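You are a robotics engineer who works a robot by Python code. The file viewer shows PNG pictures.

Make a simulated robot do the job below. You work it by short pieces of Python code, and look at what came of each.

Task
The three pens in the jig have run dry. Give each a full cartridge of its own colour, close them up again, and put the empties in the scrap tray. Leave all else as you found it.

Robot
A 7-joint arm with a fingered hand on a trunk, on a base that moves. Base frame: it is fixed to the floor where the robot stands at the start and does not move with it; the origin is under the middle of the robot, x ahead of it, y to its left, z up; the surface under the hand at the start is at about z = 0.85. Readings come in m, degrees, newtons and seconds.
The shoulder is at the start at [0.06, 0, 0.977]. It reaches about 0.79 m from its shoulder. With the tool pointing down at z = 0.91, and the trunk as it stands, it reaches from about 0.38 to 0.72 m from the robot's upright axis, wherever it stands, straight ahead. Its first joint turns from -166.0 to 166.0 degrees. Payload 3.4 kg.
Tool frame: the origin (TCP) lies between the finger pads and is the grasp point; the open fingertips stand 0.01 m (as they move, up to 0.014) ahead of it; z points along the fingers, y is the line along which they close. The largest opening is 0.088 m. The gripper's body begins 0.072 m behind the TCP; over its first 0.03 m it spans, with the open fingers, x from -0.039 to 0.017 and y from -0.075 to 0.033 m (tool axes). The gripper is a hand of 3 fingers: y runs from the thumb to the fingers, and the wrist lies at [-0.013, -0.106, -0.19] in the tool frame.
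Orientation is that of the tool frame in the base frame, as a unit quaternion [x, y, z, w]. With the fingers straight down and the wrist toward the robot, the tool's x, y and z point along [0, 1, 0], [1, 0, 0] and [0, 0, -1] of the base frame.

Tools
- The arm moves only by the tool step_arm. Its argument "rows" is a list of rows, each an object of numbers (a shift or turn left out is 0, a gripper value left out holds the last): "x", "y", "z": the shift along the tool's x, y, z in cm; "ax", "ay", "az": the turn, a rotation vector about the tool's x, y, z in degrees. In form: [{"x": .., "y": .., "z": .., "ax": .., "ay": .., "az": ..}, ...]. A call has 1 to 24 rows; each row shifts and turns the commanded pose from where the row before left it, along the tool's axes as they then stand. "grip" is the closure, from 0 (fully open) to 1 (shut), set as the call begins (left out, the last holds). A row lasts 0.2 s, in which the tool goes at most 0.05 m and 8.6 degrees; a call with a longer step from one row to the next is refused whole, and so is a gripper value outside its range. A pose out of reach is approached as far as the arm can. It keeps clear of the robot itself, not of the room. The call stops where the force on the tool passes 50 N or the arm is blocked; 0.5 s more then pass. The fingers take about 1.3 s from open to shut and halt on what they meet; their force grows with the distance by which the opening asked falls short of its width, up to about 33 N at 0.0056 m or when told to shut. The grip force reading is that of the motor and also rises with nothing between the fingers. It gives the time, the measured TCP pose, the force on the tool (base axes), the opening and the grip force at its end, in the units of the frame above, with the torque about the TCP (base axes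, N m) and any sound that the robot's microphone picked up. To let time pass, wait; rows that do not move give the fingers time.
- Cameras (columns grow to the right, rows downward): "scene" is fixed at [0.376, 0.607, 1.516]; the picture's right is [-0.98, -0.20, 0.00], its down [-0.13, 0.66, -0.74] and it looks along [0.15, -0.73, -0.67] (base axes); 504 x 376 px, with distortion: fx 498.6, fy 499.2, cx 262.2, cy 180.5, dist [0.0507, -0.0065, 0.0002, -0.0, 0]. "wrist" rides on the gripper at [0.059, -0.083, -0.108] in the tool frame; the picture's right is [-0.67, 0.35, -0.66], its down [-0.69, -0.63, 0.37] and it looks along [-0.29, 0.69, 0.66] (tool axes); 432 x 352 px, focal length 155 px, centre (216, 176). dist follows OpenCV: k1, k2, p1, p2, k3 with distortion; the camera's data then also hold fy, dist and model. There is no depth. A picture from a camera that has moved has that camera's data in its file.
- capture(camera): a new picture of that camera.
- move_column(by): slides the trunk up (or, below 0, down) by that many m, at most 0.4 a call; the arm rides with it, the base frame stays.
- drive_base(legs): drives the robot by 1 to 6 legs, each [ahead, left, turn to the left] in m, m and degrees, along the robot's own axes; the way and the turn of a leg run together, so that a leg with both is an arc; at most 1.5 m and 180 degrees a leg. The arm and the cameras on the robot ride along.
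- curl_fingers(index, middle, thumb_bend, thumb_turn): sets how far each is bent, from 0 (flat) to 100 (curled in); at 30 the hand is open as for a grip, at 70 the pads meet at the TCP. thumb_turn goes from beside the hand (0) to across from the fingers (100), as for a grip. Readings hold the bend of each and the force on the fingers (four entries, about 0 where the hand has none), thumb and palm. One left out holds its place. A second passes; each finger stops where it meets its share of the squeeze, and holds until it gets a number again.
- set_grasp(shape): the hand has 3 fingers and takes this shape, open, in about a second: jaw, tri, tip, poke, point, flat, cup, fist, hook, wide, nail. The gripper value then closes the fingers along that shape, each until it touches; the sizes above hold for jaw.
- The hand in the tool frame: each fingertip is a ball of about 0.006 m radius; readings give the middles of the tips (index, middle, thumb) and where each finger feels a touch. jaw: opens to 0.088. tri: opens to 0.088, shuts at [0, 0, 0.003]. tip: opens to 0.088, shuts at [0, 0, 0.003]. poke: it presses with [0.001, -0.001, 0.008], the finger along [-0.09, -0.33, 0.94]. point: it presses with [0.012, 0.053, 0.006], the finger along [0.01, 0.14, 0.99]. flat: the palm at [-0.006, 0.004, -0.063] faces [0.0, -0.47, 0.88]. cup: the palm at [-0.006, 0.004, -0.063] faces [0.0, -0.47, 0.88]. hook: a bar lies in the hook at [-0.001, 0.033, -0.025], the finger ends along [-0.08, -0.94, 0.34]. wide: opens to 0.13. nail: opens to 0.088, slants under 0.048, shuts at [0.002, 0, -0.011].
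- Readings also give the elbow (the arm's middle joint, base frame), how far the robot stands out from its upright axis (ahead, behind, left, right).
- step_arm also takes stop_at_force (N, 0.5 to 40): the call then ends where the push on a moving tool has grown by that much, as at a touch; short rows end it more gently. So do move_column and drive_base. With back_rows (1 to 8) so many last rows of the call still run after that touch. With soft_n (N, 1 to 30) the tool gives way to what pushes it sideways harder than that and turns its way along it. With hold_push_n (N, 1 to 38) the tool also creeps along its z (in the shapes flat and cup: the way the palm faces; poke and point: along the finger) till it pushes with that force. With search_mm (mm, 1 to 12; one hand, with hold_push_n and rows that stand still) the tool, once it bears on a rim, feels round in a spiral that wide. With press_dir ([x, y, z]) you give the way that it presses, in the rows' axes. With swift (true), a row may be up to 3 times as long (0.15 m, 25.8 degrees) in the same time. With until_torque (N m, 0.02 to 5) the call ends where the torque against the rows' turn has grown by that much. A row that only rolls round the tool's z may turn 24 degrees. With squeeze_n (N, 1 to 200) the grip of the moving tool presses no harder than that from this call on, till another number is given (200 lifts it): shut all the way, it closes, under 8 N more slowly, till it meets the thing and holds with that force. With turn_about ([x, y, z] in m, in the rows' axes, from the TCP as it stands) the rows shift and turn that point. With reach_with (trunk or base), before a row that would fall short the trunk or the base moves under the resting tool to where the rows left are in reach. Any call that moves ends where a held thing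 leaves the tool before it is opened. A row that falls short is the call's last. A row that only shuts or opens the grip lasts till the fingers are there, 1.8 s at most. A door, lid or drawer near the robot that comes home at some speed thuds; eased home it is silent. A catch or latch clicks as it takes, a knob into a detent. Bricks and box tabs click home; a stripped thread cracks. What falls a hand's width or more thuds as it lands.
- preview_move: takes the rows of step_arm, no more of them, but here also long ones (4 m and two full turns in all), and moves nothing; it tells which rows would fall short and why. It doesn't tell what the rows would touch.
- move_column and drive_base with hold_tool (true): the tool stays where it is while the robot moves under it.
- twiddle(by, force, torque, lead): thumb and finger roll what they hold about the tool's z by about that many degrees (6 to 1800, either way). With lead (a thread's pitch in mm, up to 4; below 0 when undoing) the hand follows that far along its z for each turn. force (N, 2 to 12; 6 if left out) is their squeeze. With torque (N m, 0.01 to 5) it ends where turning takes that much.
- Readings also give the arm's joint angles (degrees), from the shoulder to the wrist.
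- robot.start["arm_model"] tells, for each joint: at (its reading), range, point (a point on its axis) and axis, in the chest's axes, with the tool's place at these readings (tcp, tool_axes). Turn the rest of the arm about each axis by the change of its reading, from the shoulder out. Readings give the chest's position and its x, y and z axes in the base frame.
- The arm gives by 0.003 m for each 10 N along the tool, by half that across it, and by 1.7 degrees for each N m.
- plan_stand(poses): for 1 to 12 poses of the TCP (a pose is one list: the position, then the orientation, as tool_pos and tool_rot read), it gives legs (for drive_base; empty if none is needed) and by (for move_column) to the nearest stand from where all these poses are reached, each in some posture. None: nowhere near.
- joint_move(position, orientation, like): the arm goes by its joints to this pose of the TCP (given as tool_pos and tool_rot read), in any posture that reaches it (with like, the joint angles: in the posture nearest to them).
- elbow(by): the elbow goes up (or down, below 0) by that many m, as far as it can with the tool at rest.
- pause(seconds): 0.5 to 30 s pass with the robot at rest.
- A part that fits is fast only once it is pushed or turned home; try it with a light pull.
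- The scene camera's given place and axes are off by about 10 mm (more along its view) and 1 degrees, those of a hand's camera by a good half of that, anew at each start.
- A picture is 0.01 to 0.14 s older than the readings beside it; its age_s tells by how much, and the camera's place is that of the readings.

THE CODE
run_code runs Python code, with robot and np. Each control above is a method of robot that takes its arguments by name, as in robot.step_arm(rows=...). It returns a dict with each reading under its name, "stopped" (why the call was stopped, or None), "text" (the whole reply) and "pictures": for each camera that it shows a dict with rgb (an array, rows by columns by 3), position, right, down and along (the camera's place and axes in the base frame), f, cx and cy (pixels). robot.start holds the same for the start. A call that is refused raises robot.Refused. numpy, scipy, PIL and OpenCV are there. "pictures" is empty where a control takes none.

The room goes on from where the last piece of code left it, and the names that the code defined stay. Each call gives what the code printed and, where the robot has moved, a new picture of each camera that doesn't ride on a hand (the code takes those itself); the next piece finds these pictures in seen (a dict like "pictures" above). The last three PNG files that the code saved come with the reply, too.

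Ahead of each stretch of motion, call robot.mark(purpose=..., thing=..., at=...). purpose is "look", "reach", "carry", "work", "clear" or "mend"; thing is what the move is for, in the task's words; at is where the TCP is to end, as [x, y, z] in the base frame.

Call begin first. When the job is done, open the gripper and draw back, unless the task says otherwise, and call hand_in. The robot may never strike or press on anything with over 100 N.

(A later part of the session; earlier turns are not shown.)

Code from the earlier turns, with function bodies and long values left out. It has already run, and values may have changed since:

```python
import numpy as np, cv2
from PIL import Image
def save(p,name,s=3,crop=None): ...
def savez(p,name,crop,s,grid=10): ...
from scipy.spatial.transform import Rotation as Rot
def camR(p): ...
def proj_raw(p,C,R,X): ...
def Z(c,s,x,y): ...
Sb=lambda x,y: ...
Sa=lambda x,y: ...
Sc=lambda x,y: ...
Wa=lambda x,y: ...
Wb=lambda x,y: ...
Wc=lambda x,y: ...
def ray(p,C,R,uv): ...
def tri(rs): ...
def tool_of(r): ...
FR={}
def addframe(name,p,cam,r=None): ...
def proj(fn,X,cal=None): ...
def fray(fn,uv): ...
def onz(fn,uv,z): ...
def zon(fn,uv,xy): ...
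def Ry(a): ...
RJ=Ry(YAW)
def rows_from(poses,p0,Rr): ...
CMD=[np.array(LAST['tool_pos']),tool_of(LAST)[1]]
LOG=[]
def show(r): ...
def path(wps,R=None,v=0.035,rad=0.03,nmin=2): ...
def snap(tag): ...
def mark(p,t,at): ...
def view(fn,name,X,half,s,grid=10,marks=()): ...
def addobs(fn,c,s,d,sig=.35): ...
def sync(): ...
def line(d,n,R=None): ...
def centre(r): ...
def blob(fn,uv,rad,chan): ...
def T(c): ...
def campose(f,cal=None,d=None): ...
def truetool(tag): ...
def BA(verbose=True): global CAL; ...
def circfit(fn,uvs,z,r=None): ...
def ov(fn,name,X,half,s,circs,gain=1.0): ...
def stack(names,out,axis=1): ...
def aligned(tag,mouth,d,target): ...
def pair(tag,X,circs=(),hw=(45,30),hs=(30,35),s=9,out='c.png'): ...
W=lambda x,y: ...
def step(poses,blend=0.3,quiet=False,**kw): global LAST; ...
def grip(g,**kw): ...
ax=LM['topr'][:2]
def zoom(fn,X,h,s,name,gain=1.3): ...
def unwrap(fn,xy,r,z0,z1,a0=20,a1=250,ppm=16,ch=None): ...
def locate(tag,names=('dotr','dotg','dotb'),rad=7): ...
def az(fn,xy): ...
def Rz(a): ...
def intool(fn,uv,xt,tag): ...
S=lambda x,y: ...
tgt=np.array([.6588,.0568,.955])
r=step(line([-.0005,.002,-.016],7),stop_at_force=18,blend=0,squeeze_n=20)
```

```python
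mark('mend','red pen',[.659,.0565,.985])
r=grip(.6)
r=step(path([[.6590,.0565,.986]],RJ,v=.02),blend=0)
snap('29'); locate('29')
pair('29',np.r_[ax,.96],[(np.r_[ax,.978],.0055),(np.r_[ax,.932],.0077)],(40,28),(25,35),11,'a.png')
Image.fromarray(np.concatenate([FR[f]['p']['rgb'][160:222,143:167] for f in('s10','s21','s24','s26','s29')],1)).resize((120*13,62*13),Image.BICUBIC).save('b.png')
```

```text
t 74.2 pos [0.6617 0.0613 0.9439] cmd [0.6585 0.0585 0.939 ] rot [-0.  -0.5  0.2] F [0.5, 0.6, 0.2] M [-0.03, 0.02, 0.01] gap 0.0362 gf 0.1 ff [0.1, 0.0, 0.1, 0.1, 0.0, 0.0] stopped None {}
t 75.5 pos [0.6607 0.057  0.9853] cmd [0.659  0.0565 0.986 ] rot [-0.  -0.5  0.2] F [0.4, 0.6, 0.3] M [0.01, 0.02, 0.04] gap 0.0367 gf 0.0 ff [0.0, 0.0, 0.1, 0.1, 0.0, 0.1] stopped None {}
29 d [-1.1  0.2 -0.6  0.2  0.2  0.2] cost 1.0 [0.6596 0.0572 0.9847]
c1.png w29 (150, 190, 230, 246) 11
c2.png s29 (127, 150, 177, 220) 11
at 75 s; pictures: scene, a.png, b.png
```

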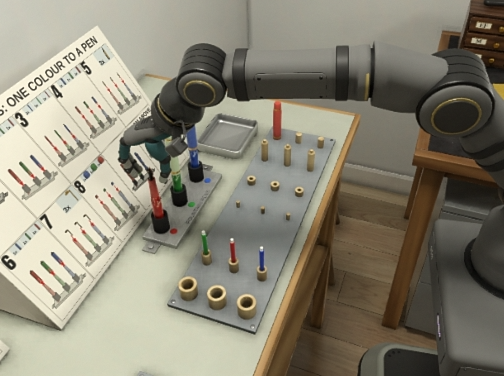

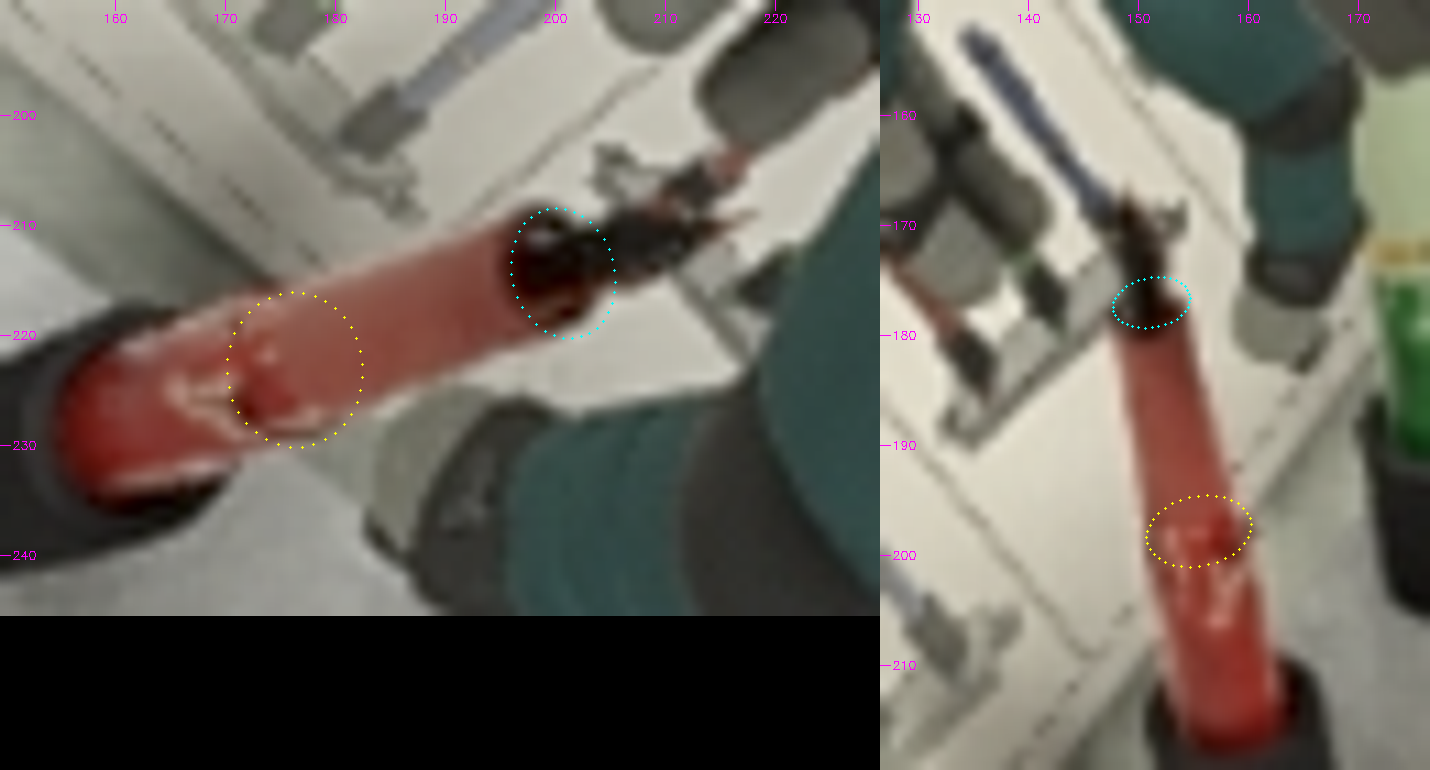

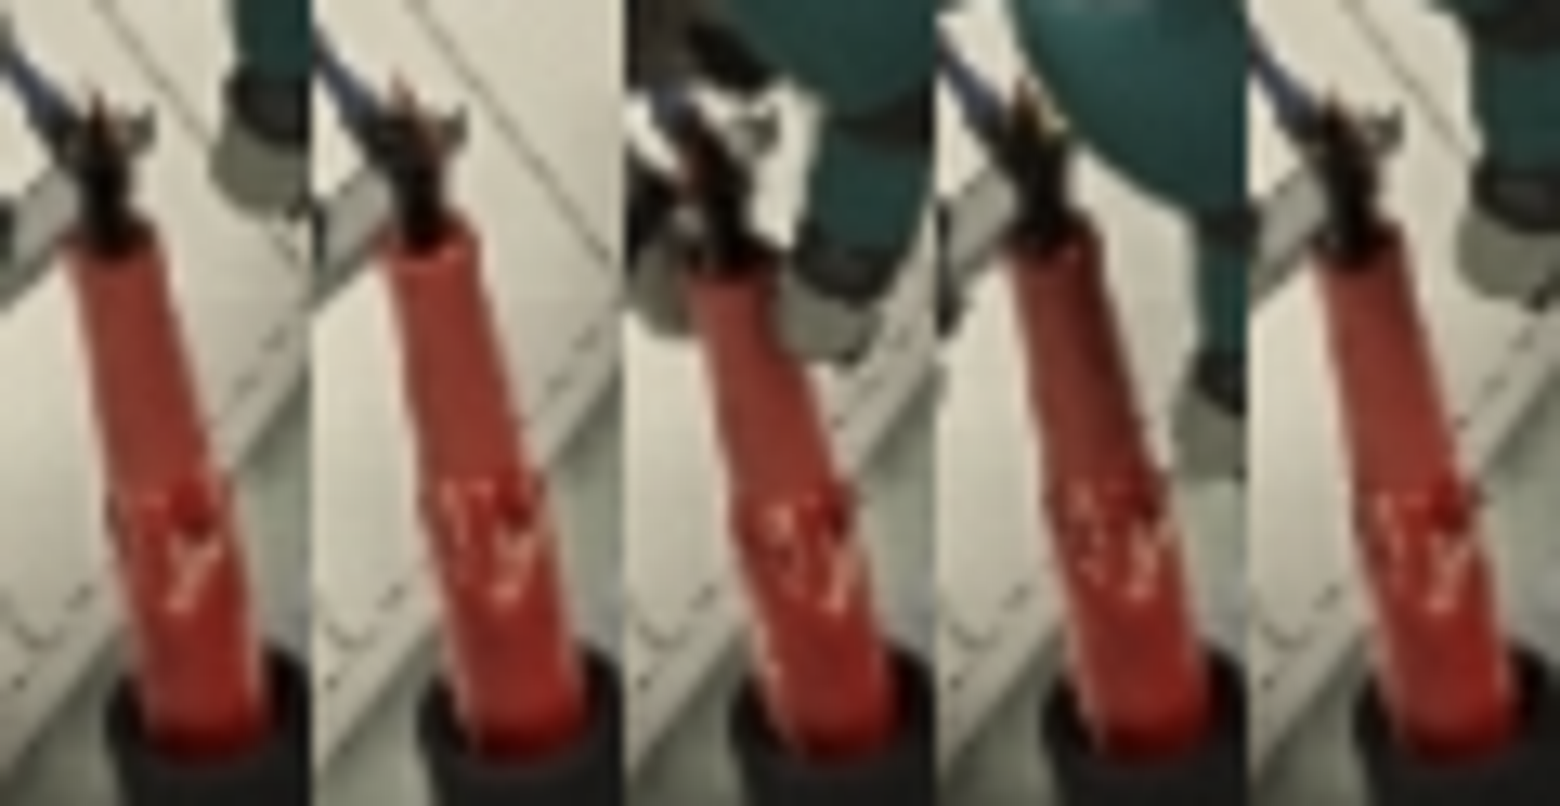

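```python
CMD[0]=np.array([.6598,.0571,.9850]); CMD[1]=Rot.from_rotvec([0,-.45,.15],degrees=True).as_matrix()@RJ
mark('mend','red pen',[.657,.057,.984])
r=step(path([[.6572,.057,.989]],RJ,nmin=3),blend=0,grip=.8)
r=grip(.97,squeeze_n=20); print(r.get('mean force'),r['fingertips'],r.get('touch'),r['bend'])
snap('30'); locate('30')
pair('30',np.r_[ax,.96],[(np.r_[ax,.978],.0055),(np.r_[ax,.932],.0077)],(40,28),(25,35),11,'a.png')
```

```text
t 76.6 pos [0.6579 0.0558 0.9895] cmd [0.6572 0.057  0.989 ] rot [-0.2  0.   0.3] F [0.1, 0.0, 0.2] M [0.03, -0.01, -0.02] gap 0.0179 gf 0.0 ff [0.1, 0.0, 0.0, 0.0, 0.1, 0.0] stopped None {}
t 77.9 pos [0.6578 0.056  0.9895] cmd [0.6572 0.057  0.989 ] rot [-0.2  0.   0.3] F [-0.3, -0.3, 0.4] M [-0.01, 0.0, 0.04] gap 0.0034 gf 10.1 ff [0.0, 6.5, 0.0, 0.1, 0.0, 0.1] stopped None {}
[-0.07, 0.02, -0.01] [[0.003, 0.0011, 0.001], [-0.0105, 0.0056, 0.0014], [-0.001, 0.0006, -0.0011]] [None, [-0.0069, 0.0053, 0.0022], None] [72.0, 70.0, 69.0, 100.0]
30 d [-0.6 -0.1 -0.3  0.1  0.2  0.1] cost 0.4 [0.6572 0.0559 0.9892]
c1.png w30 (148, 189, 228, 245) 11
c2.png s30 (127, 150, 177, 220) 11
at 78 s; pictures: scene, a.png
```

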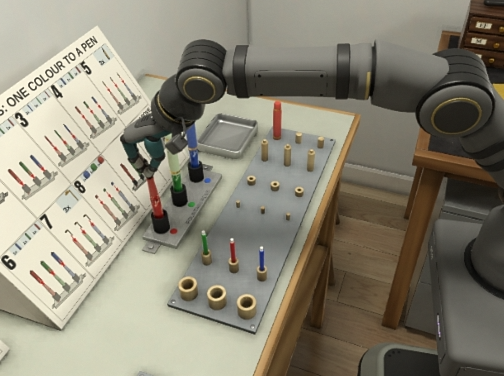

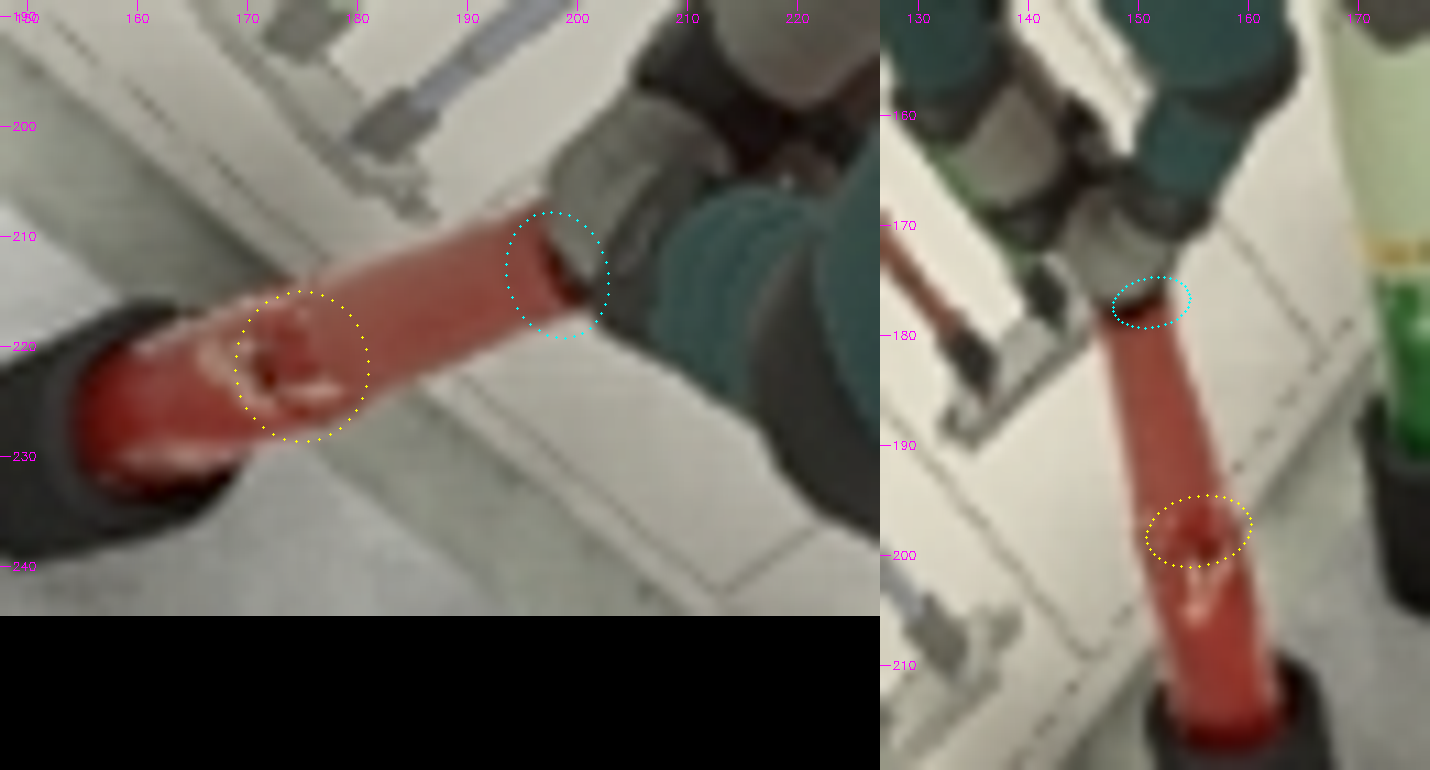

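```python
mark('mend','red pen',CMD[0])
r=robot.curl_fingers(middle=52,thumb_bend=52); LAST=r; show(r); print(r['fingertips'],r.get('touch'),r['bend'])
snap('31'); locate('31')
pair('31',np.r_[ax,.97],[(np.r_[ax,.978],.0055),(np.r_[ax,.932],.0077)],(40,28),(25,35),11,'a.png')
```

```text
t 79.0 pos [0.6579 0.0559 0.9894] cmd [0.6572 0.057  0.989 ] rot [-0.2  0.   0.3] F [0.4, 1.3, -0.1] M [0.0, 0.02, -0.01] gap 0.0099 gf 0.1 ff [0.0, 0.1, 0.1, 0.0, 0.1, 0.0] stopped None {}
[[0.0037, -0.0013, -0.0009], [-0.009, 0.0255, 0.0036], [-0.0034, -0.0259, 0.0016]] None [73.0, 53.0, 60.0, 100.0]
31 d [-0.6 -0.1 -0.3  0.1  0.2  0.1] cost 0.4 [0.6573 0.0558 0.9891]
c1.png w31 (153, 187, 233, 243) 11
c2.png s31 (126, 145, 176, 215) 11
at 79 s; pictures: scene, a.png
```

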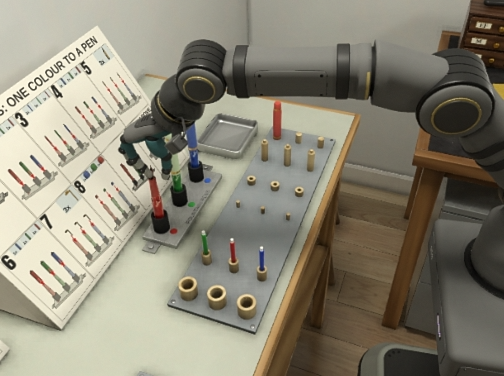

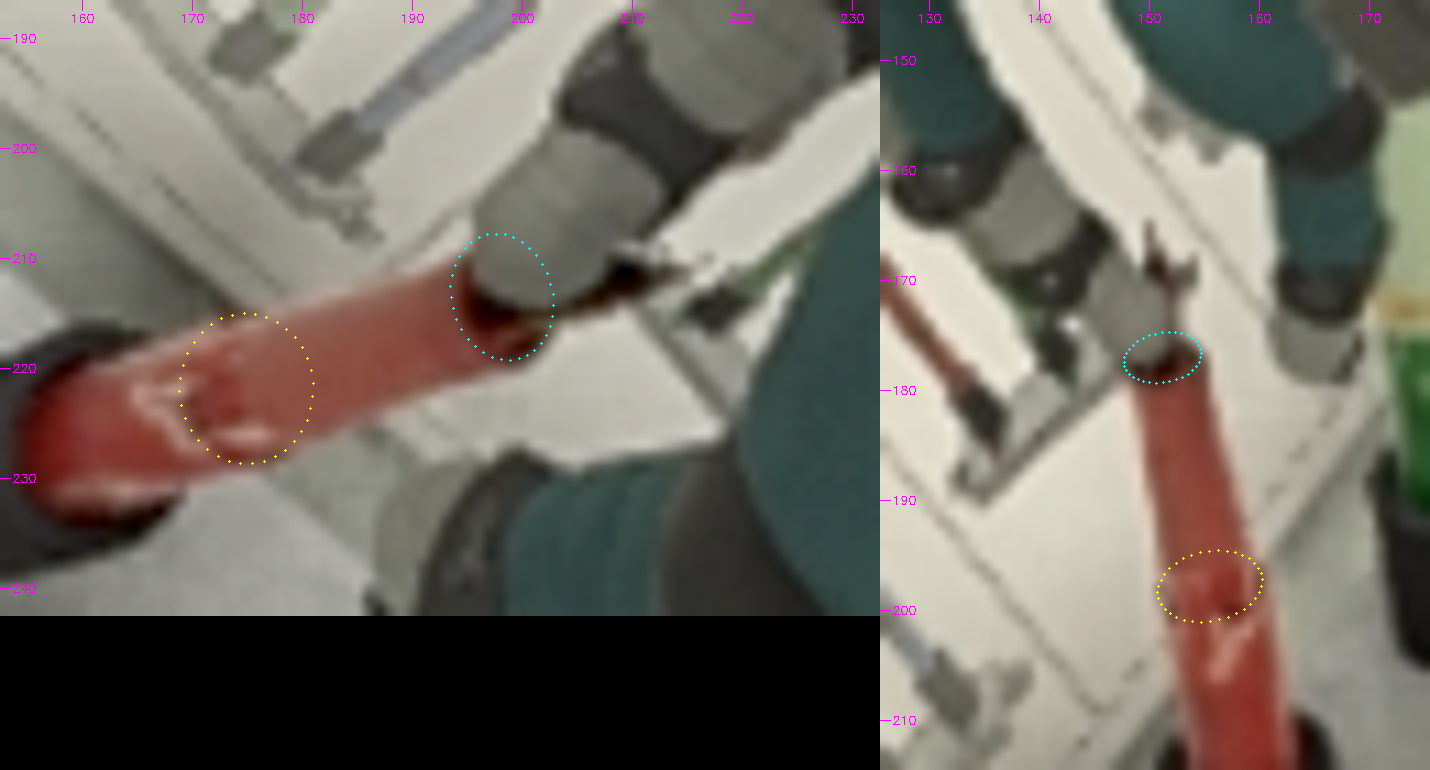

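```python
r=robot.curl_fingers(index=68,middle=68,thumb_bend=67); LAST=r; show(r); print(r['fingertips'],r.get('touch'),r['bend'])
snap('32'); locate('32')
pair('32',np.r_[ax,.97],[(np.r_[ax,.978],.0055),(np.r_[ax,.932],.0077)],(40,28),(25,35),11,'a.png')
```

```text
t 79.9 pos [0.6579 0.0559 0.9894] cmd [0.6572 0.057  0.989 ] rot [-0.2  0.   0.3] F [0.6, -0.3, -0.2] M [-0.01, -0.05, 0.01] gap 0.0043 gf 0.2 ff [0.0, 0.0, 0.1, 0.0, 0.1, 0.0] stopped None {}
[[0.0054, 0.0087, 0.0027], [-0.0093, 0.0094, 0.0044], [-0.001, -0.0103, 0.0029]] None [68.0, 67.0, 67.0, 100.0]
32 d [-0.7 -0.1 -0.3  0.   0.2  0.2] cost 0.5 [0.6572 0.0558 0.9891]
c1.png w32 (153, 187, 233, 243) 11
c2.png s32 (126, 145, 176, 215) 11
at 80 s; pictures: scene, a.png
```

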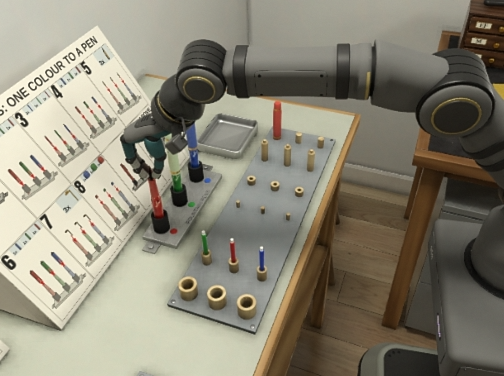

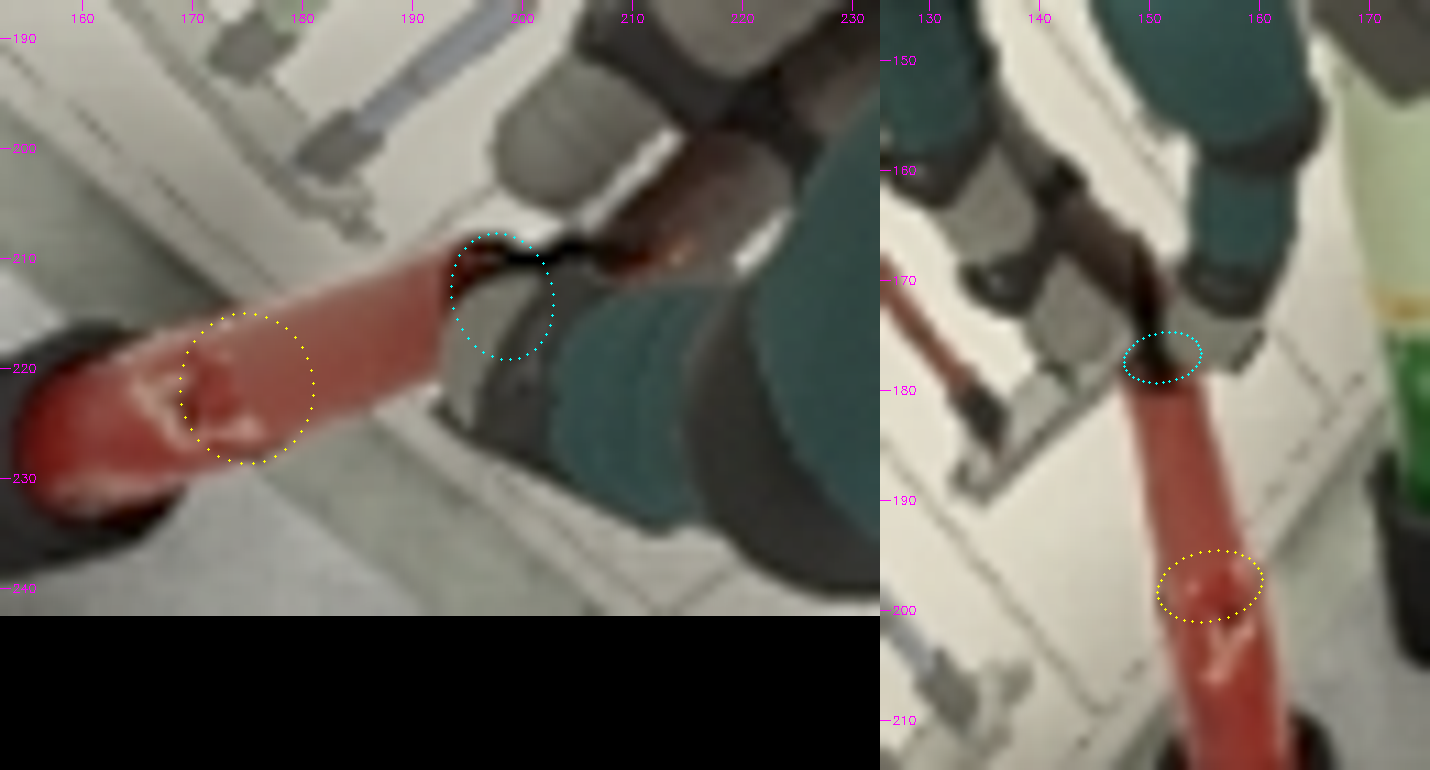

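```python
r=robot.curl_fingers(index=70,middle=70,thumb_bend=68.5); LAST=r; show(r); print(r['fingertips'],r.get('touch'),r['bend'])
mark('work','red pen',CMD[0]-[0,0,.007])
p=CMD[0]+[0,.0008,0]
r=step([(p+np.array([0,.0001*i,-.002*i]),RJ) for i in range(1,7)],stop_at_force=18,blend=0); print(r['fingertips'],r.get('touch'),r['bend'])
snap('33'); locate('33')
pair('33',np.r_[ax,.96],[(np.r_[ax,.978],.0055),(np.r_[ax,.932],.0077)],(40,28),(25,35),11,'a.png')
```

```text
t 80.7 pos [0.6579 0.0559 0.9894] cmd [0.6572 0.057  0.989 ] rot [-0.2  0.   0.3] F [-0.1, 0.1, -0.3] M [0.0, -0.01, 0.06] gap 0.0013 gf 0.4 ff [0.1, 0.1, 0.0, 0.0, 0.2, 0.0] stopped None {}
[[0.0053, 0.0057, 0.0032], [-0.0086, 0.0063, 0.0041], [-0.0011, -0.0088, 0.0031]] None [69.0, 69.0, 69.0, 100.0]
t 82.6 pos [0.6576 0.057  0.9845] cmd [0.6572 0.0584 0.977 ] rot [ 0.1 -0.1 -0.3] F [2.2, -0.9, 11.3] M [-0.07, -0.06, 0.01] gap 0.0018 gf 5.9 ff [0.0, 10.9, 0.1, 0.0, 1.6, 0.0] stopped None {}
[[0.0053, 0.0057, 0.0032], [-0.01, 0.0039, 0.0016], [0.0, -0.0108, 0.003]] [None, [-0.0058, 0.0013, 0.0085], [-0.0022, -0.0051, 0.0022]] [70.0, 71.0, 69.0, 100.0]
33 d [-0.3  0.  -0.4  0.2  0.1 -0.1] cost 0.3 [0.6573 0.057  0.9841]
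c1.png w33 (152, 187, 232, 243) 11
c2.png s33 (127, 150, 177, 220) 11
at 83 s; pictures: scene, a.png
```

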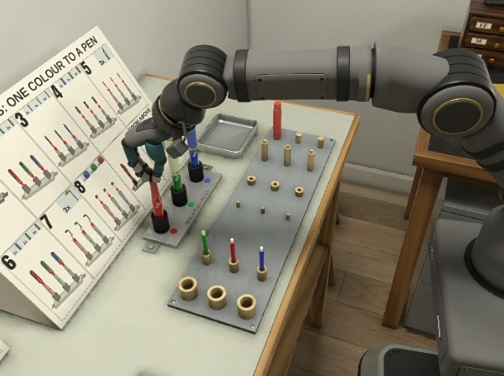

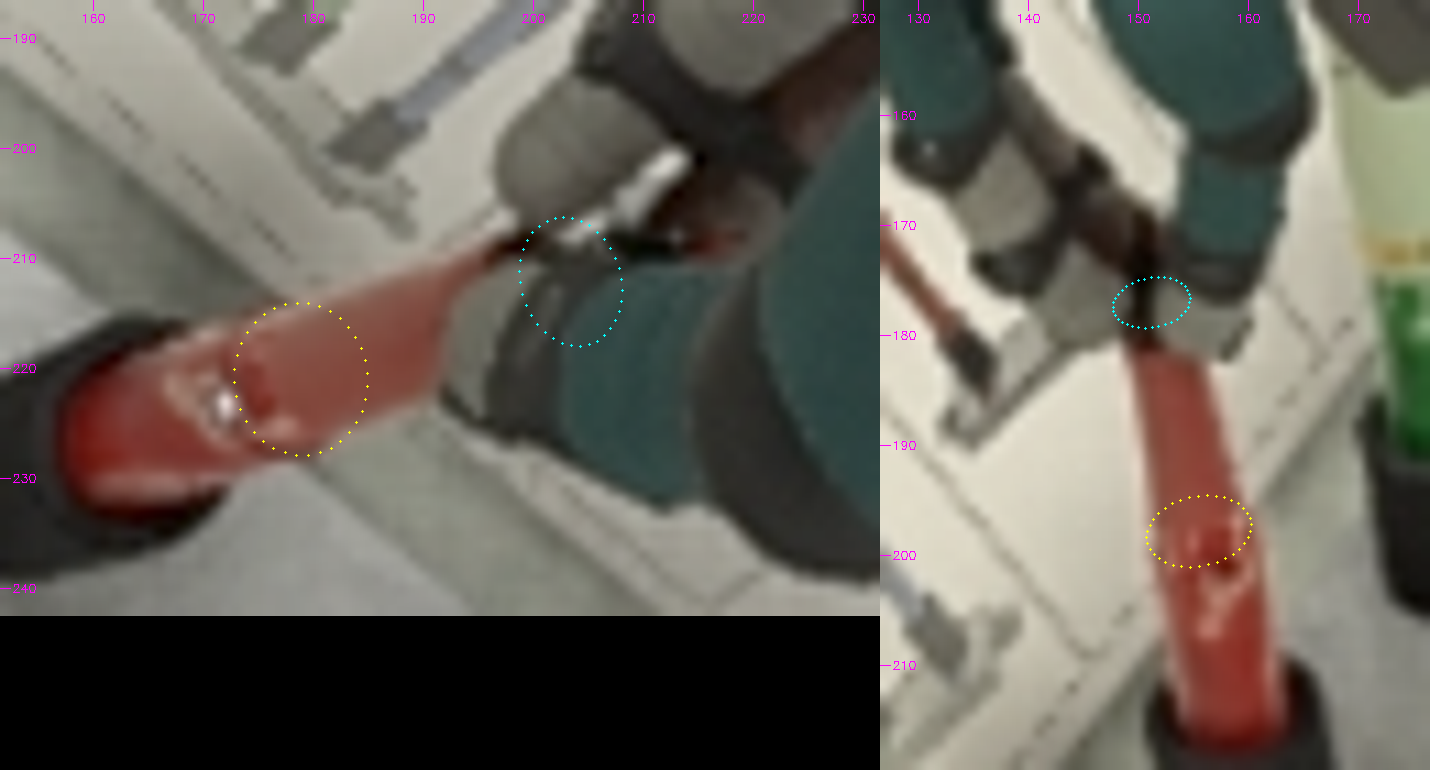

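```python
p=CMD[0]+[.0018,-.0025,0]
r=step([(CMD[0]*.5+p*.5,RJ),(p,RJ)]+[(p+np.array([0,.0001*i,-.002*i]),RJ) for i in range(1,4)],stop_at_force=12,blend=0); print(r['fingertips'],r.get('touch'),r['bend'])
snap('34'); locate('34')
pair('34',np.r_[ax,.96],[(np.r_[ax,.978],.0055),(np.r_[ax,.932],.0077)],(40,28),(25,35),11,'a.png')
```

```text
t 84.2 pos [0.6595 0.054  0.9821] cmd [0.659  0.0562 0.971 ] rot [-0.  -0.3 -0.3] F [-0.5, 0.4, 17.1] M [-0.09, -0.01, 0.02] gap 0.0013 gf 8.7 ff [0.8, 14.6, 0.0, 0.0, 2.2, 0.1] stopped None {}
[[0.004, 0.0052, 0.003], [-0.0085, 0.0049, 0.0015], [-0.0011, -0.0098, 0.0027]] [[0.0032, 0.0034, 0.0065], [-0.0057, 0.0018, 0.007], [-0.0008, -0.0067, 0.0054]] [70.0, 71.0, 69.0, 100.0]
34 d [-0.1  0.8 -0.3  0.2 -0.  -0. ] cost 0.5 [0.6594 0.0548 0.9818]
c1.png w34 (151, 186, 231, 242) 11
c2.png s34 (127, 150, 177, 220) 11
at 84 s; pictures: scene, a.png
```

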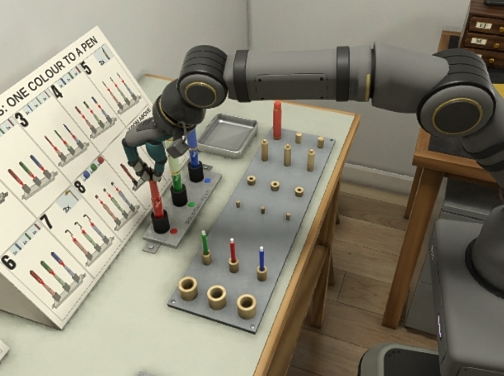

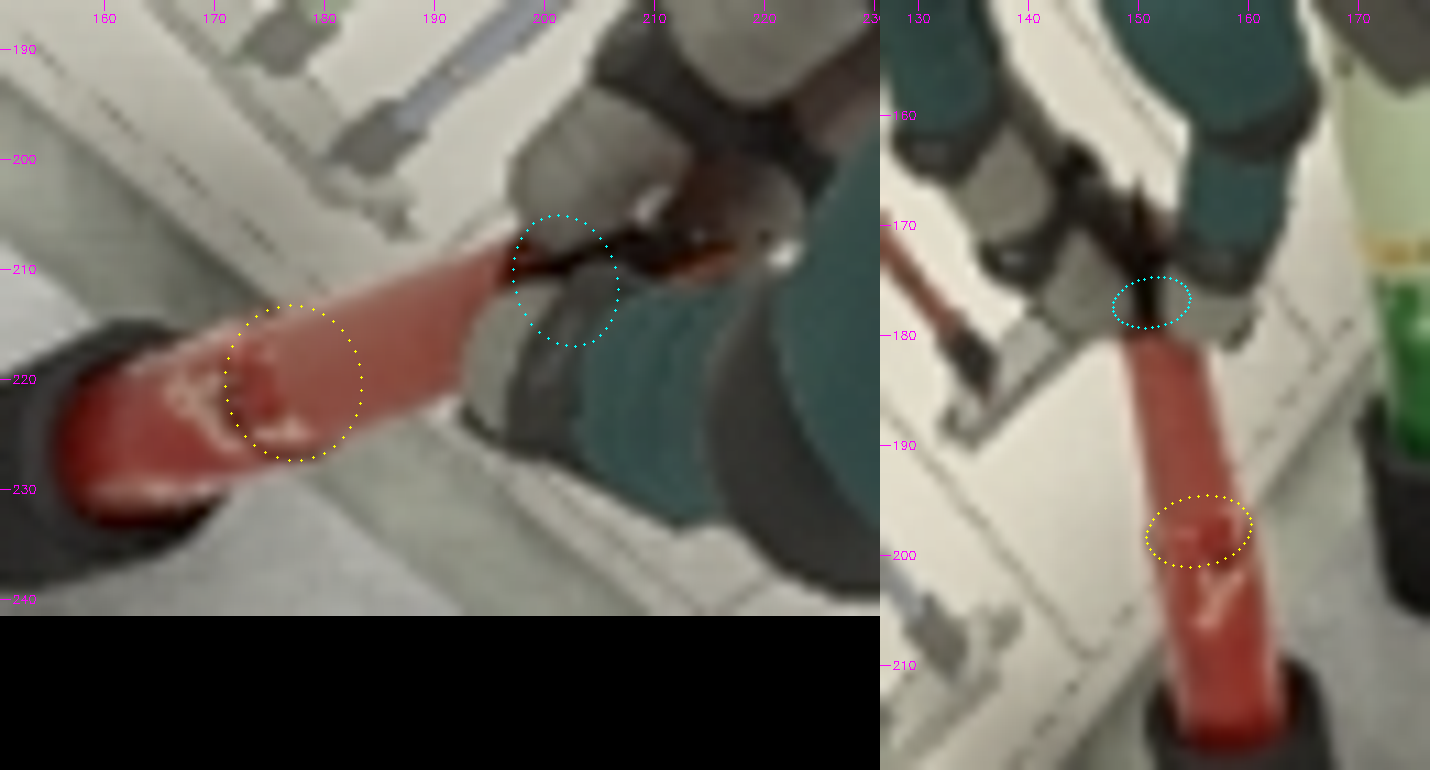

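```python
p=CMD[0].copy()
r=step([(p+np.array([0,.0002*i,-.0025*i]),RJ) for i in range(1,4)],stop_at_force=12,blend=0); print(r['text'])
snap('35'); locate('35')
pair('35',np.r_[ax,.96],[(np.r_[ax,.978],.0055),(np.r_[ax,.932],.0077)],(40,28),(25,35),11,'a.png')
print([ (l['clock'],l.get('heard')) for l in LOG if l.get('heard')])
```

```text
t 85.0 pos [0.6601 0.0546 0.9849] cmd [0.659  0.0562 0.971 ] rot [-0.1 -0.6 -0.2] F [0.3, 0.3, 4.9] M [-0.08, -0.01, 0.01] gap 0.0001 gf 3.8 ff [0.2, 5.9, 0.0, 0.0, 1.5, 0.0] stopped stopped in row 2: the held thing left the tool; the commanded pose is now the measured one {}
clock: 85.0
tool_pos: [0.6601, 0.0546, 0.9849]
tool_rot: [0.764, 0.646, 0.003, 0.004]
wrist_force: [0.3, 0.3, 4.9]
moment: [-0.08, -0.01, 0.01]
finger_gap: 0.0001
grasp_force: 3.8
shape: fingers
bend: [68.0, 70.0, 68.0, 100.0]
finger forces: [0.2, 5.9, 0.0, 0.0, 1.5, 0.0]
fingertips: [[0.0064, 0.0062, 0.0036], [-0.0077, 0.0056, 0.0025], [0.0008, -0.0074, 0.0019]]
touch: [-, [-0.0057, 0.0042, 0.0074], [-0.0007, -0.0021, 0.0015]]
joint angles: [-13.0, 37.2, -10.9, 57.9, -4.0, 49.2, 17.6]
elbow: [0.2371, 0.0371, 1.1669]
joints allow a turn about the tool's z of: [40.0, -50.0]
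trunk travel left (down, up): [-0.45, 0.14]
robot x, y, heading: [0.003, 0.0019, -0.1]
stands out: [0.701, 0.245, 0.239, 0.237]
chest position: [-0.0001, 0.0016, 0.9765]
chest axes: [[1.0, 0.0, 0.0004], [0.0, 1.0, -0.0006], [-0.0004, 0.0006, 1.0]]
stopped in row 2: the held thing left the tool; the commanded pose is now the measured one
35 d [-0.6 -0.  -0.6  0.1  0.1  0.4] cost 0.9 [0.6595 0.0546 0.9843]
c1.png w35 (150, 188, 230, 244) 11
c2.png s35 (127, 150, 177, 220) 11
[(7.7, 'pop'), (50.5, 'pop')]
at 85 s; pictures: scene, a.png
```

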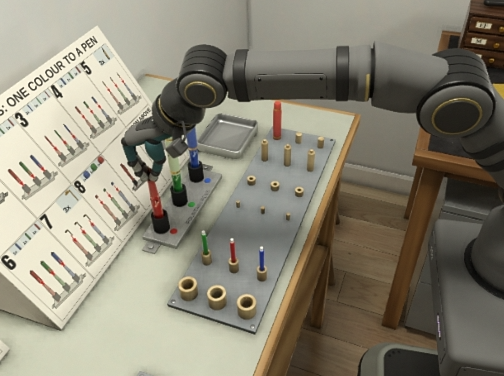

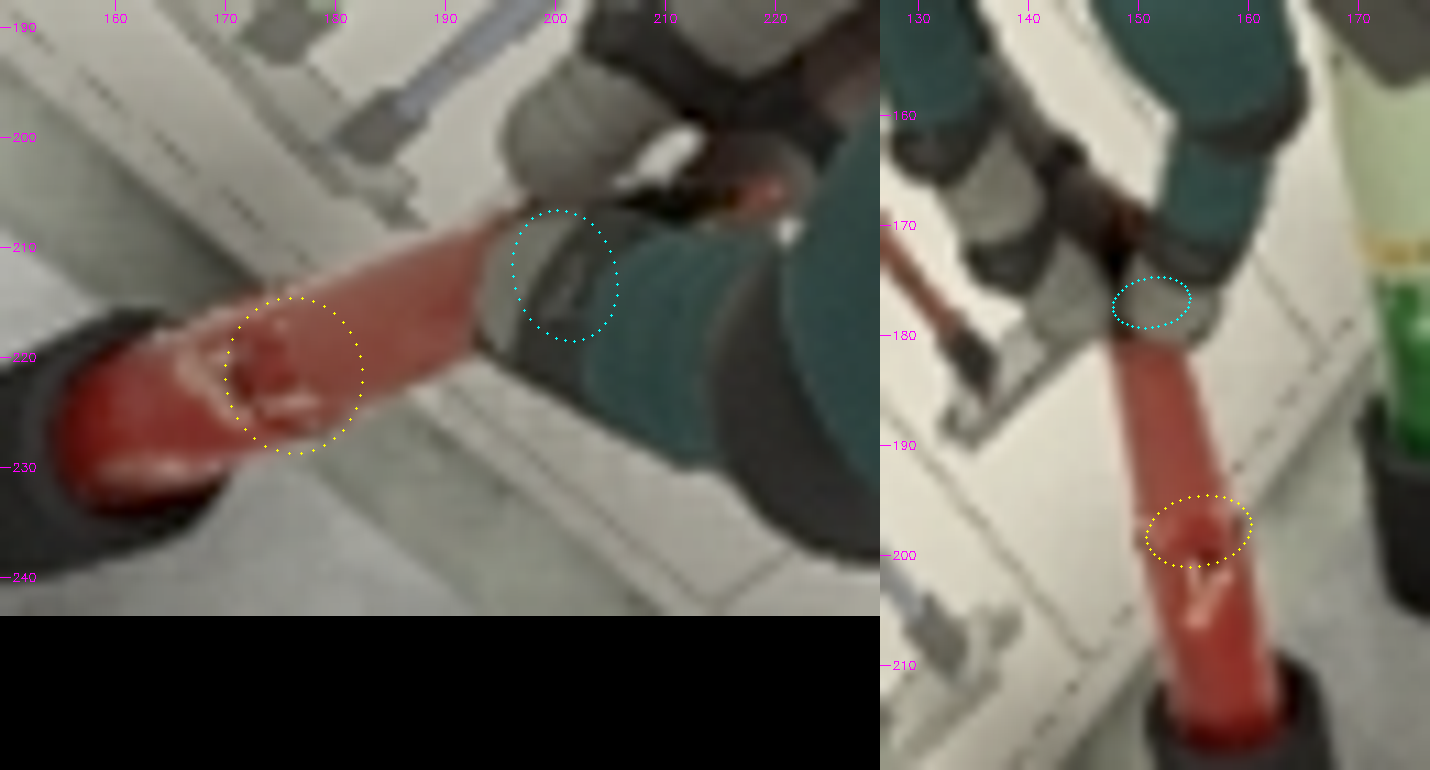

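```python
CMD[0]=np.array([.6598,.0546,.9820]); CMD[1]=Rot.from_rotvec([-.1,-.5,-.2],degrees=True).as_matrix()@RJ
r=robot.curl_fingers(thumb_bend=66.5); LAST=r; show(r); print(r['fingertips'],r.get('touch'),r['bend'])
p=CMD[0]+[-.0003,.0003,0]
r=step([(p+np.array([0,.0002*i,-.0025*i]),RJ) for i in range(1,9)],stop_at_force=27,blend=0); print(r['text'])
snap('36'); locate('36')
pair('36',np.r_[ax,.96],[(np.r_[ax,.978],.0055),(np.r_[ax,.932],.0077)],(40,28),(25,35),11,'a.png')
```

```text
t 86.5 pos [0.6601 0.0546 0.9844] cmd [0.6598 0.0546 0.982 ] rot [-0.2 -0.5 -0.2] F [0.6, 0.1, 3.8] M [-0.02, -0.01, -0.01] gap 0.0001 gf 3.0 ff [0.5, 3.3, 0.0, 0.0, 1.6, 0.1] stopped None {}
[[0.0062, 0.0058, 0.0033], [-0.0083, 0.0062, 0.0018], [0.0024, -0.008, 0.0016]] [[0.003, 0.0041, 0.0082], [-0.005, 0.0035, 0.0075], [-0.0003, -0.0039, 0.0055]] [69.0, 71.0, 68.0, 100.0]
t 87.4 pos [0.6605 0.0546 0.9844] cmd [0.6598 0.0546 0.982 ] rot [ 0.1 -0.2 -0.3] F [-0.3, 0.6, 2.3] M [-0.01, 0.01, -0.01] gap 0.0033 gf 1.1 ff [0.0, 2.0, 0.1, 0.0, 0.2, 0.1] stopped stopped in row 3: the held thing left the tool; the commanded pose is now the measured one {}
clock: 87.4
tool_pos: [0.6605, 0.0546, 0.9844]
tool_rot: [0.764, 0.645, 0.002, 0.0]
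wrist_force: [-0.3, 0.6, 2.3]
moment: [-0.01, 0.01, -0.01]
finger_gap: 0.0033
grasp_force: 1.1
shape: fingers
bend: [68.0, 71.0, 65.0, 100.0]
finger forces: [0.0, 2.0, 0.1, 0.0, 0.2, 0.1]
fingertips: [[0.0056, 0.0078, 0.0042], [-0.0079, 0.0058, 0.0009], [0.0008, -0.0105, 0.0025]]
touch: [-, [-0.0046, 0.0029, 0.0071], -]
joint angles: [-12.8, 37.5, -10.8, 57.4, -3.8, 49.8, 17.5]
elbow: [0.2425, 0.0323, 1.1645]
joints allow a turn about the tool's z of: [40.0, -50.0]
trunk travel left (down, up): [-0.45, 0.14]
robot x, y, heading: [0.003, 0.0019, -0.1]
stands out: [0.701, 0.245, 0.239, 0.237]
chest position: [0.0002, 0.0016, 0.9767]
chest axes: [[1.0, 0.0, 0.0001], [0.0, 1.0, -0.0007], [-0.0001, 0.0007, 1.0]]
stopped in row 3: the held thing left the tool; the commanded pose is now the measured one
36 d [-0.7  0.7 -0.2  0.1  0.2 -0. ] cost 0.7 [0.6598 0.0553 0.9842]
c1.png w36 (150, 188, 230, 244) 11
c2.png s36 (127, 150, 177, 220) 11
at 88 s; pictures: scene, a.png
```

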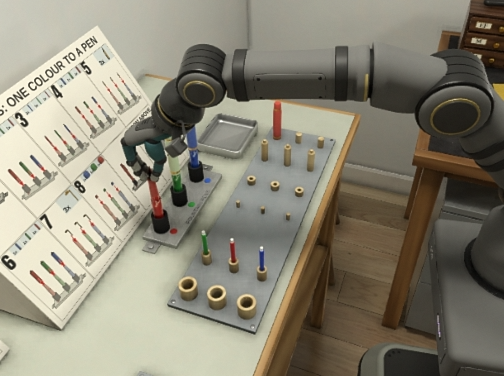

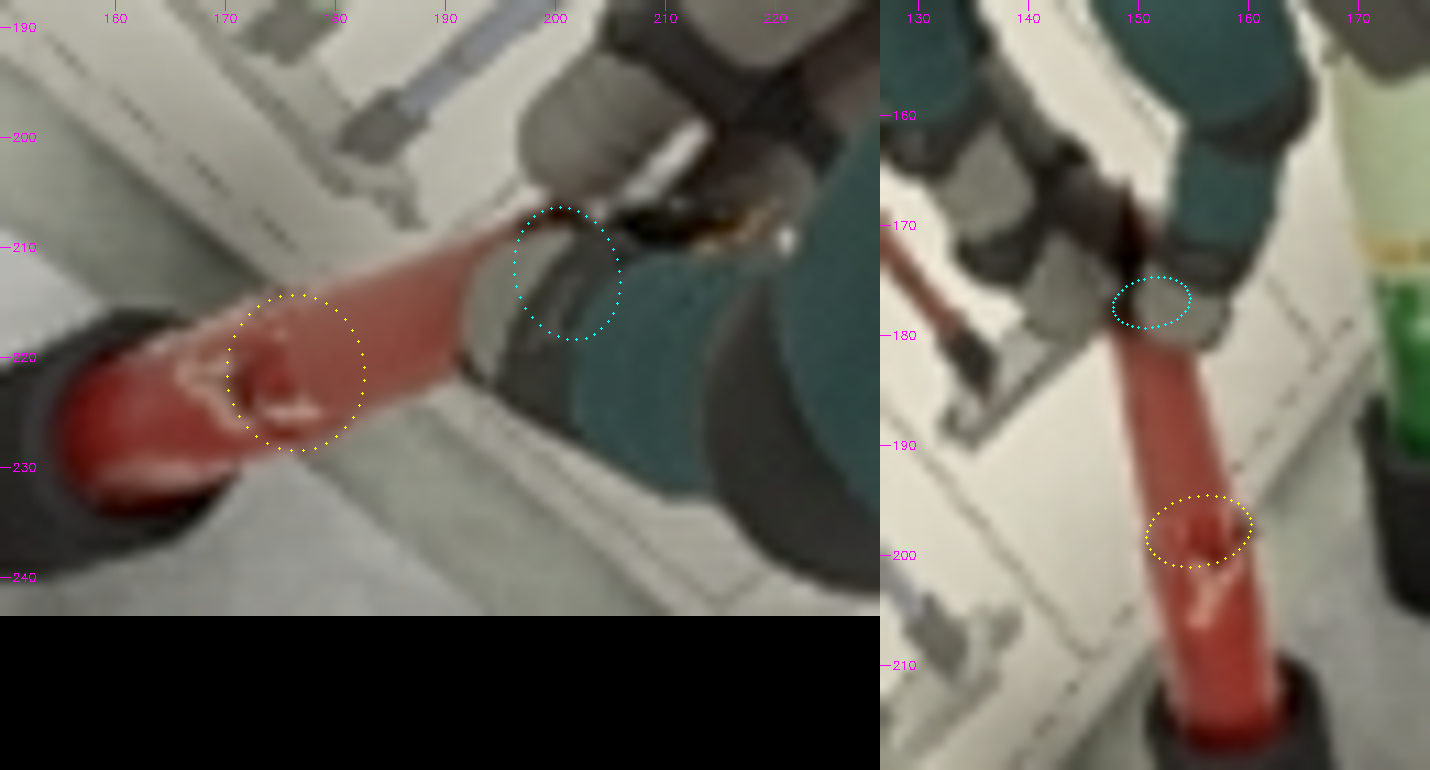

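```python
CMD[0]=np.array([.6600,.0550,.9830])
p=CMD[0]+[-.0003,.0,0]
r=step([(p+np.array([0,.00015*i,-.0025*i]),RJ) for i in range(1,9)],stop_at_force=28,blend=0); print(r['text'])
snap('37'); locate('37')
pair('37',np.r_[ax,.96],[(np.r_[ax,.978],.0055),(np.r_[ax,.932],.0077)],(40,28),(25,35),11,'a.png')
```

```text
t 89.8 pos [0.6589 0.0547 0.9762] cmd [0.6597 0.0562 0.963 ] rot [ 0.  -0.9 -0.1] F [1.0, -0.6, 23.8] M [-0.08, 0.04, 0.02] gap 0.0025 gf 13.9 ff [1.0, 19.4, 0.0, 0.0, 6.6, 0.1] stopped None {}
clock: 89.8
tool_pos: [0.6589, 0.0547, 0.9762]
tool_rot: [0.763, 0.646, 0.006, 0.005]
wrist_force: [1.0, -0.6, 23.8]
moment: [-0.08, 0.04, 0.02]
finger_gap: 0.0025
grasp_force: 13.9
shape: fingers
bend: [70.0, 74.0, 66.0, 100.0]
finger forces: [1.0, 19.4, 0.0, 0.0, 6.6, 0.1]
fingertips: [[0.0054, 0.0045, 0.0028], [-0.0082, 0.0011, -0.0039], [0.0028, -0.0129, 0.0021]]
touch: [[0.002, 0.0011, 0.0031], [-0.0064, -0.0018, 0.0006], [0.0009, -0.0094, 0.0026]]
joint angles: [-13.1, 37.2, -11.0, 59.6, -4.1, 47.2, 17.9]
elbow: [0.2389, 0.0327, 1.1671]
joints allow a turn about the tool's z of: [40.0, -60.0]
trunk travel left (down, up): [-0.45, 0.14]
robot x, y, heading: [0.003, 0.0019, -0.1]
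stands out: [0.7, 0.245, 0.239, 0.237]
chest position: [-0.0012, -0.0001, 0.9768]
chest axes: [[1.0, 0.0, 0.002], [0.0, 1.0, -0.0004], [-0.002, 0.0004, 1.0]]
37 d [ 0.3 -0.2  0.4 -0.3 -0.   0.3] cost 0.3 [0.6592 0.0545 0.9766]
c1.png w37 (154, 186, 234, 242) 11
c2.png s37 (127, 150, 177, 220) 11
at 90 s; pictures: scene, a.png
```

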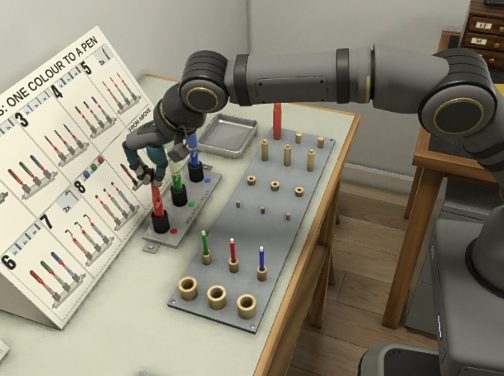

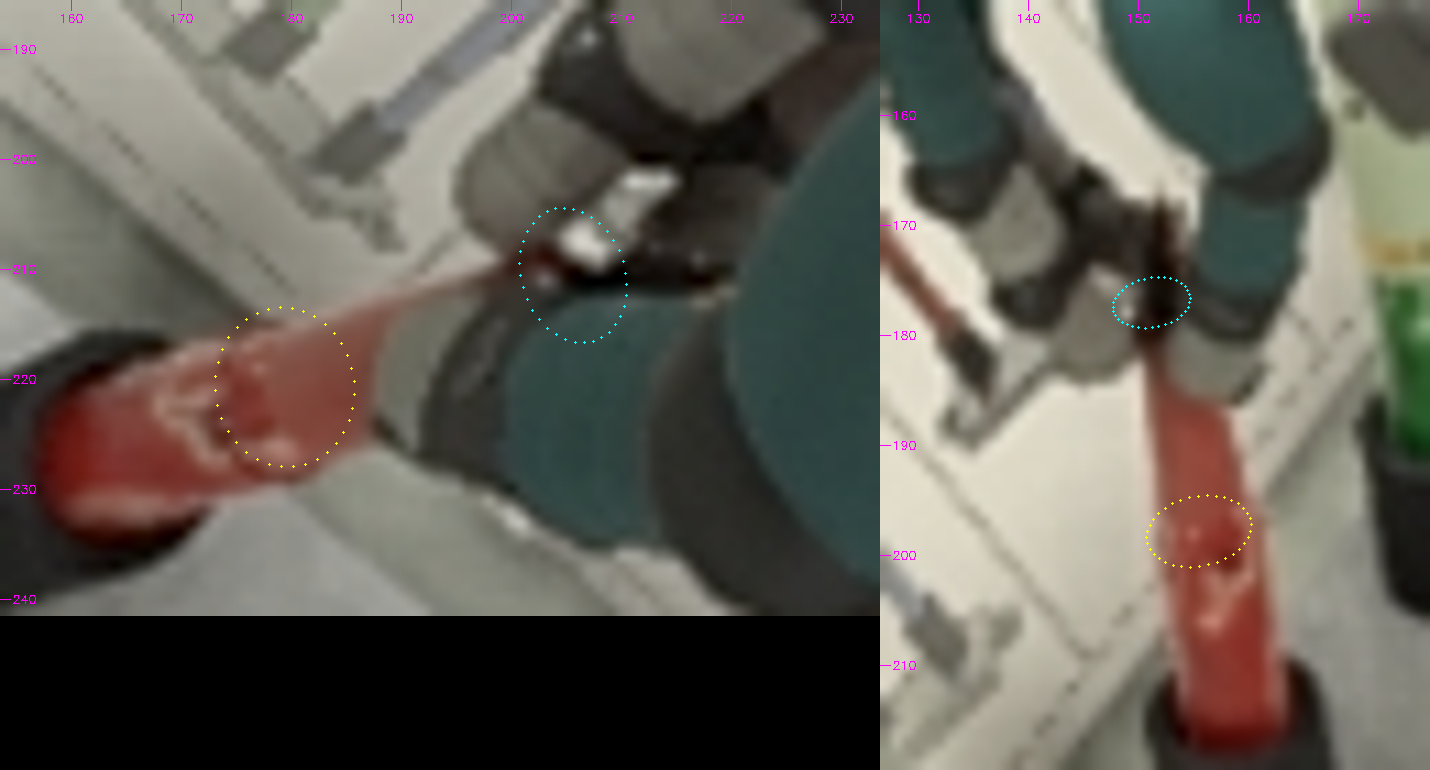

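```python
from scipy.ndimage import map_coordinates, gaussian_filter1d
def samp(fn,uv):
    a=FR[fn]['p']['rgb'].astype(float)
    return np.stack([map_coordinates(a[...,k],[uv[...,1],uv[...,0]],order=3,mode='nearest') for k in range(3)],-1)
def lateral(fn,xy,z0,z1,ch,r,n=8,pad=.0035):
    """offset across the view of a coloured upright rod from the axis xy, averaged from z0 to z1: (offset, radius, normal)"""
    C=campose(FR[fn])[0]; v=np.array(xy)-C[:2]; v/=np.linalg.norm(v); nrm=np.array([-v[1],v[0],0]); s=np.arange(-r-pad,r+pad,.0001); out=[]
    for z in np.linspace(z0,z1,n):
        c=samp(fn,proj(fn,np.r_[xy,z]+s[:,None]*nrm)); o=[i for i in range(3) if i!=ch]
        f=c[:,ch]-(c[:,o[0]]+c[:,o[1]])/2 if ch<3 else None
        g=gaussian_filter1d(f,8,order=1); h=len(s)//2; i=np.argmax(g[:h]); j=h+np.argmin(g[h:]); out.append(((s[i]+s[j])/2,(s[j]-s[i])/2))
    out=np.array(out); return np.mean(out[:,0]),np.mean(out[:,1]),nrm[:2]
def markpos(fn,guess):
    g=np.mgrid[-2:2.01:.1,-2:2.01:.1].transpose(1,2,0)+guess
    from scipy.ndimage import gaussian_filter
    a=gaussian_filter(FR[fn]['p']['rgb'][...,1].astype(float),.6); v=map_coordinates(a,[g[...,1],g[...,0]],order=3); k=np.unravel_index(np.argmax(v),v.shape); return g[k]
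for t in('10','13','18','21','26','29','31','32','34','36'):
    o=[]
    for z0,z1 in((.903,.912),(.944,.955)):
        a=lateral('s'+t,ax,z0,z1,0,.0075); b=lateral('w'+t,ax,z0,z1,0,.0075)
        o.append(np.round([a[0]*1000,b[0]*1000,*(np.linalg.solve([a[2],b[2]],[a[0],b[0]])*1000)],2))
    m=markpos('s'+t,np.array([156.7,206.2])); print(t,*o,m)
```

```text
10 [ 0.54  0.37  0.71 -0.19] [ 0.44  0.33  0.52 -0.05] [157.1 204.2]
13 [0.56 0.56 0.48 0.3 ] [0.47 0.62 0.14 0.76] [157.1 204.2]
18 [ 0.44  0.22  0.69 -0.39] [ 0.56  0.34  0.79 -0.31] [157.  204.2]
21 [ 0.24 -0.01  0.43 -0.31] [ 0.15  0.09  0.17 -0.  ] [157.6 204.8]
26 [0.17 0.19 0.11 0.16] [ 0.28 -0.    0.67 -0.69] [158.3 204.5]
29 [0.87 1.05 0.45 1.05] [0.72 0.75 0.56 0.5 ] [157.4 205.6]
31 [-0.04 -0.   -0.09  0.09] [-0.26 -0.64  0.37 -1.29] [156.9 204.2]
32 [0.39 0.37 0.36 0.16] [ 0.5   0.39  0.58 -0.04] [156.3 205.5]
34 [ 0.19  0.09  0.29 -0.16] [-0.12 -0.21  0.04 -0.34] [157.1 204.2]
36 [ 0.82  0.21  1.63 -1.38] [ 1.08  0.36  1.99 -1.53] [156.2 204.2]
at 90 s; pictures: none, as the robot has not moved
```

```python
ax2=ax+[.0005,0]
def strip(fs,name):
    ims=[]
    for f in fs:
        im=unwrap(f,ax2,.0076,.912,.945,70,190,ppm=14); g=im[...,1].astype(float); g=np.clip((g-15)/110,0,1)*255; im=np.repeat(g[...,None],3,2).astype(np.uint8)
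        for z in(.921,.9325): y=int((.945-z)*14000); cv2.line(im,(0,y),(im.shape[1],y),(255,0,0),1)
        cv2.putText(im,f,(80,im.shape[0]-8),0,.6,(0,255,0),1); ims.append(im)
    return np.concatenate(ims,1)
T_=('10','18','21','26','29','32','34')
Image.fromarray(np.concatenate([strip(['s'+t for t in T_],''),strip(['w'+t for t in T_],'')],0)).save('a.png')
```

```text
at 90 s; pictures: a.png
```

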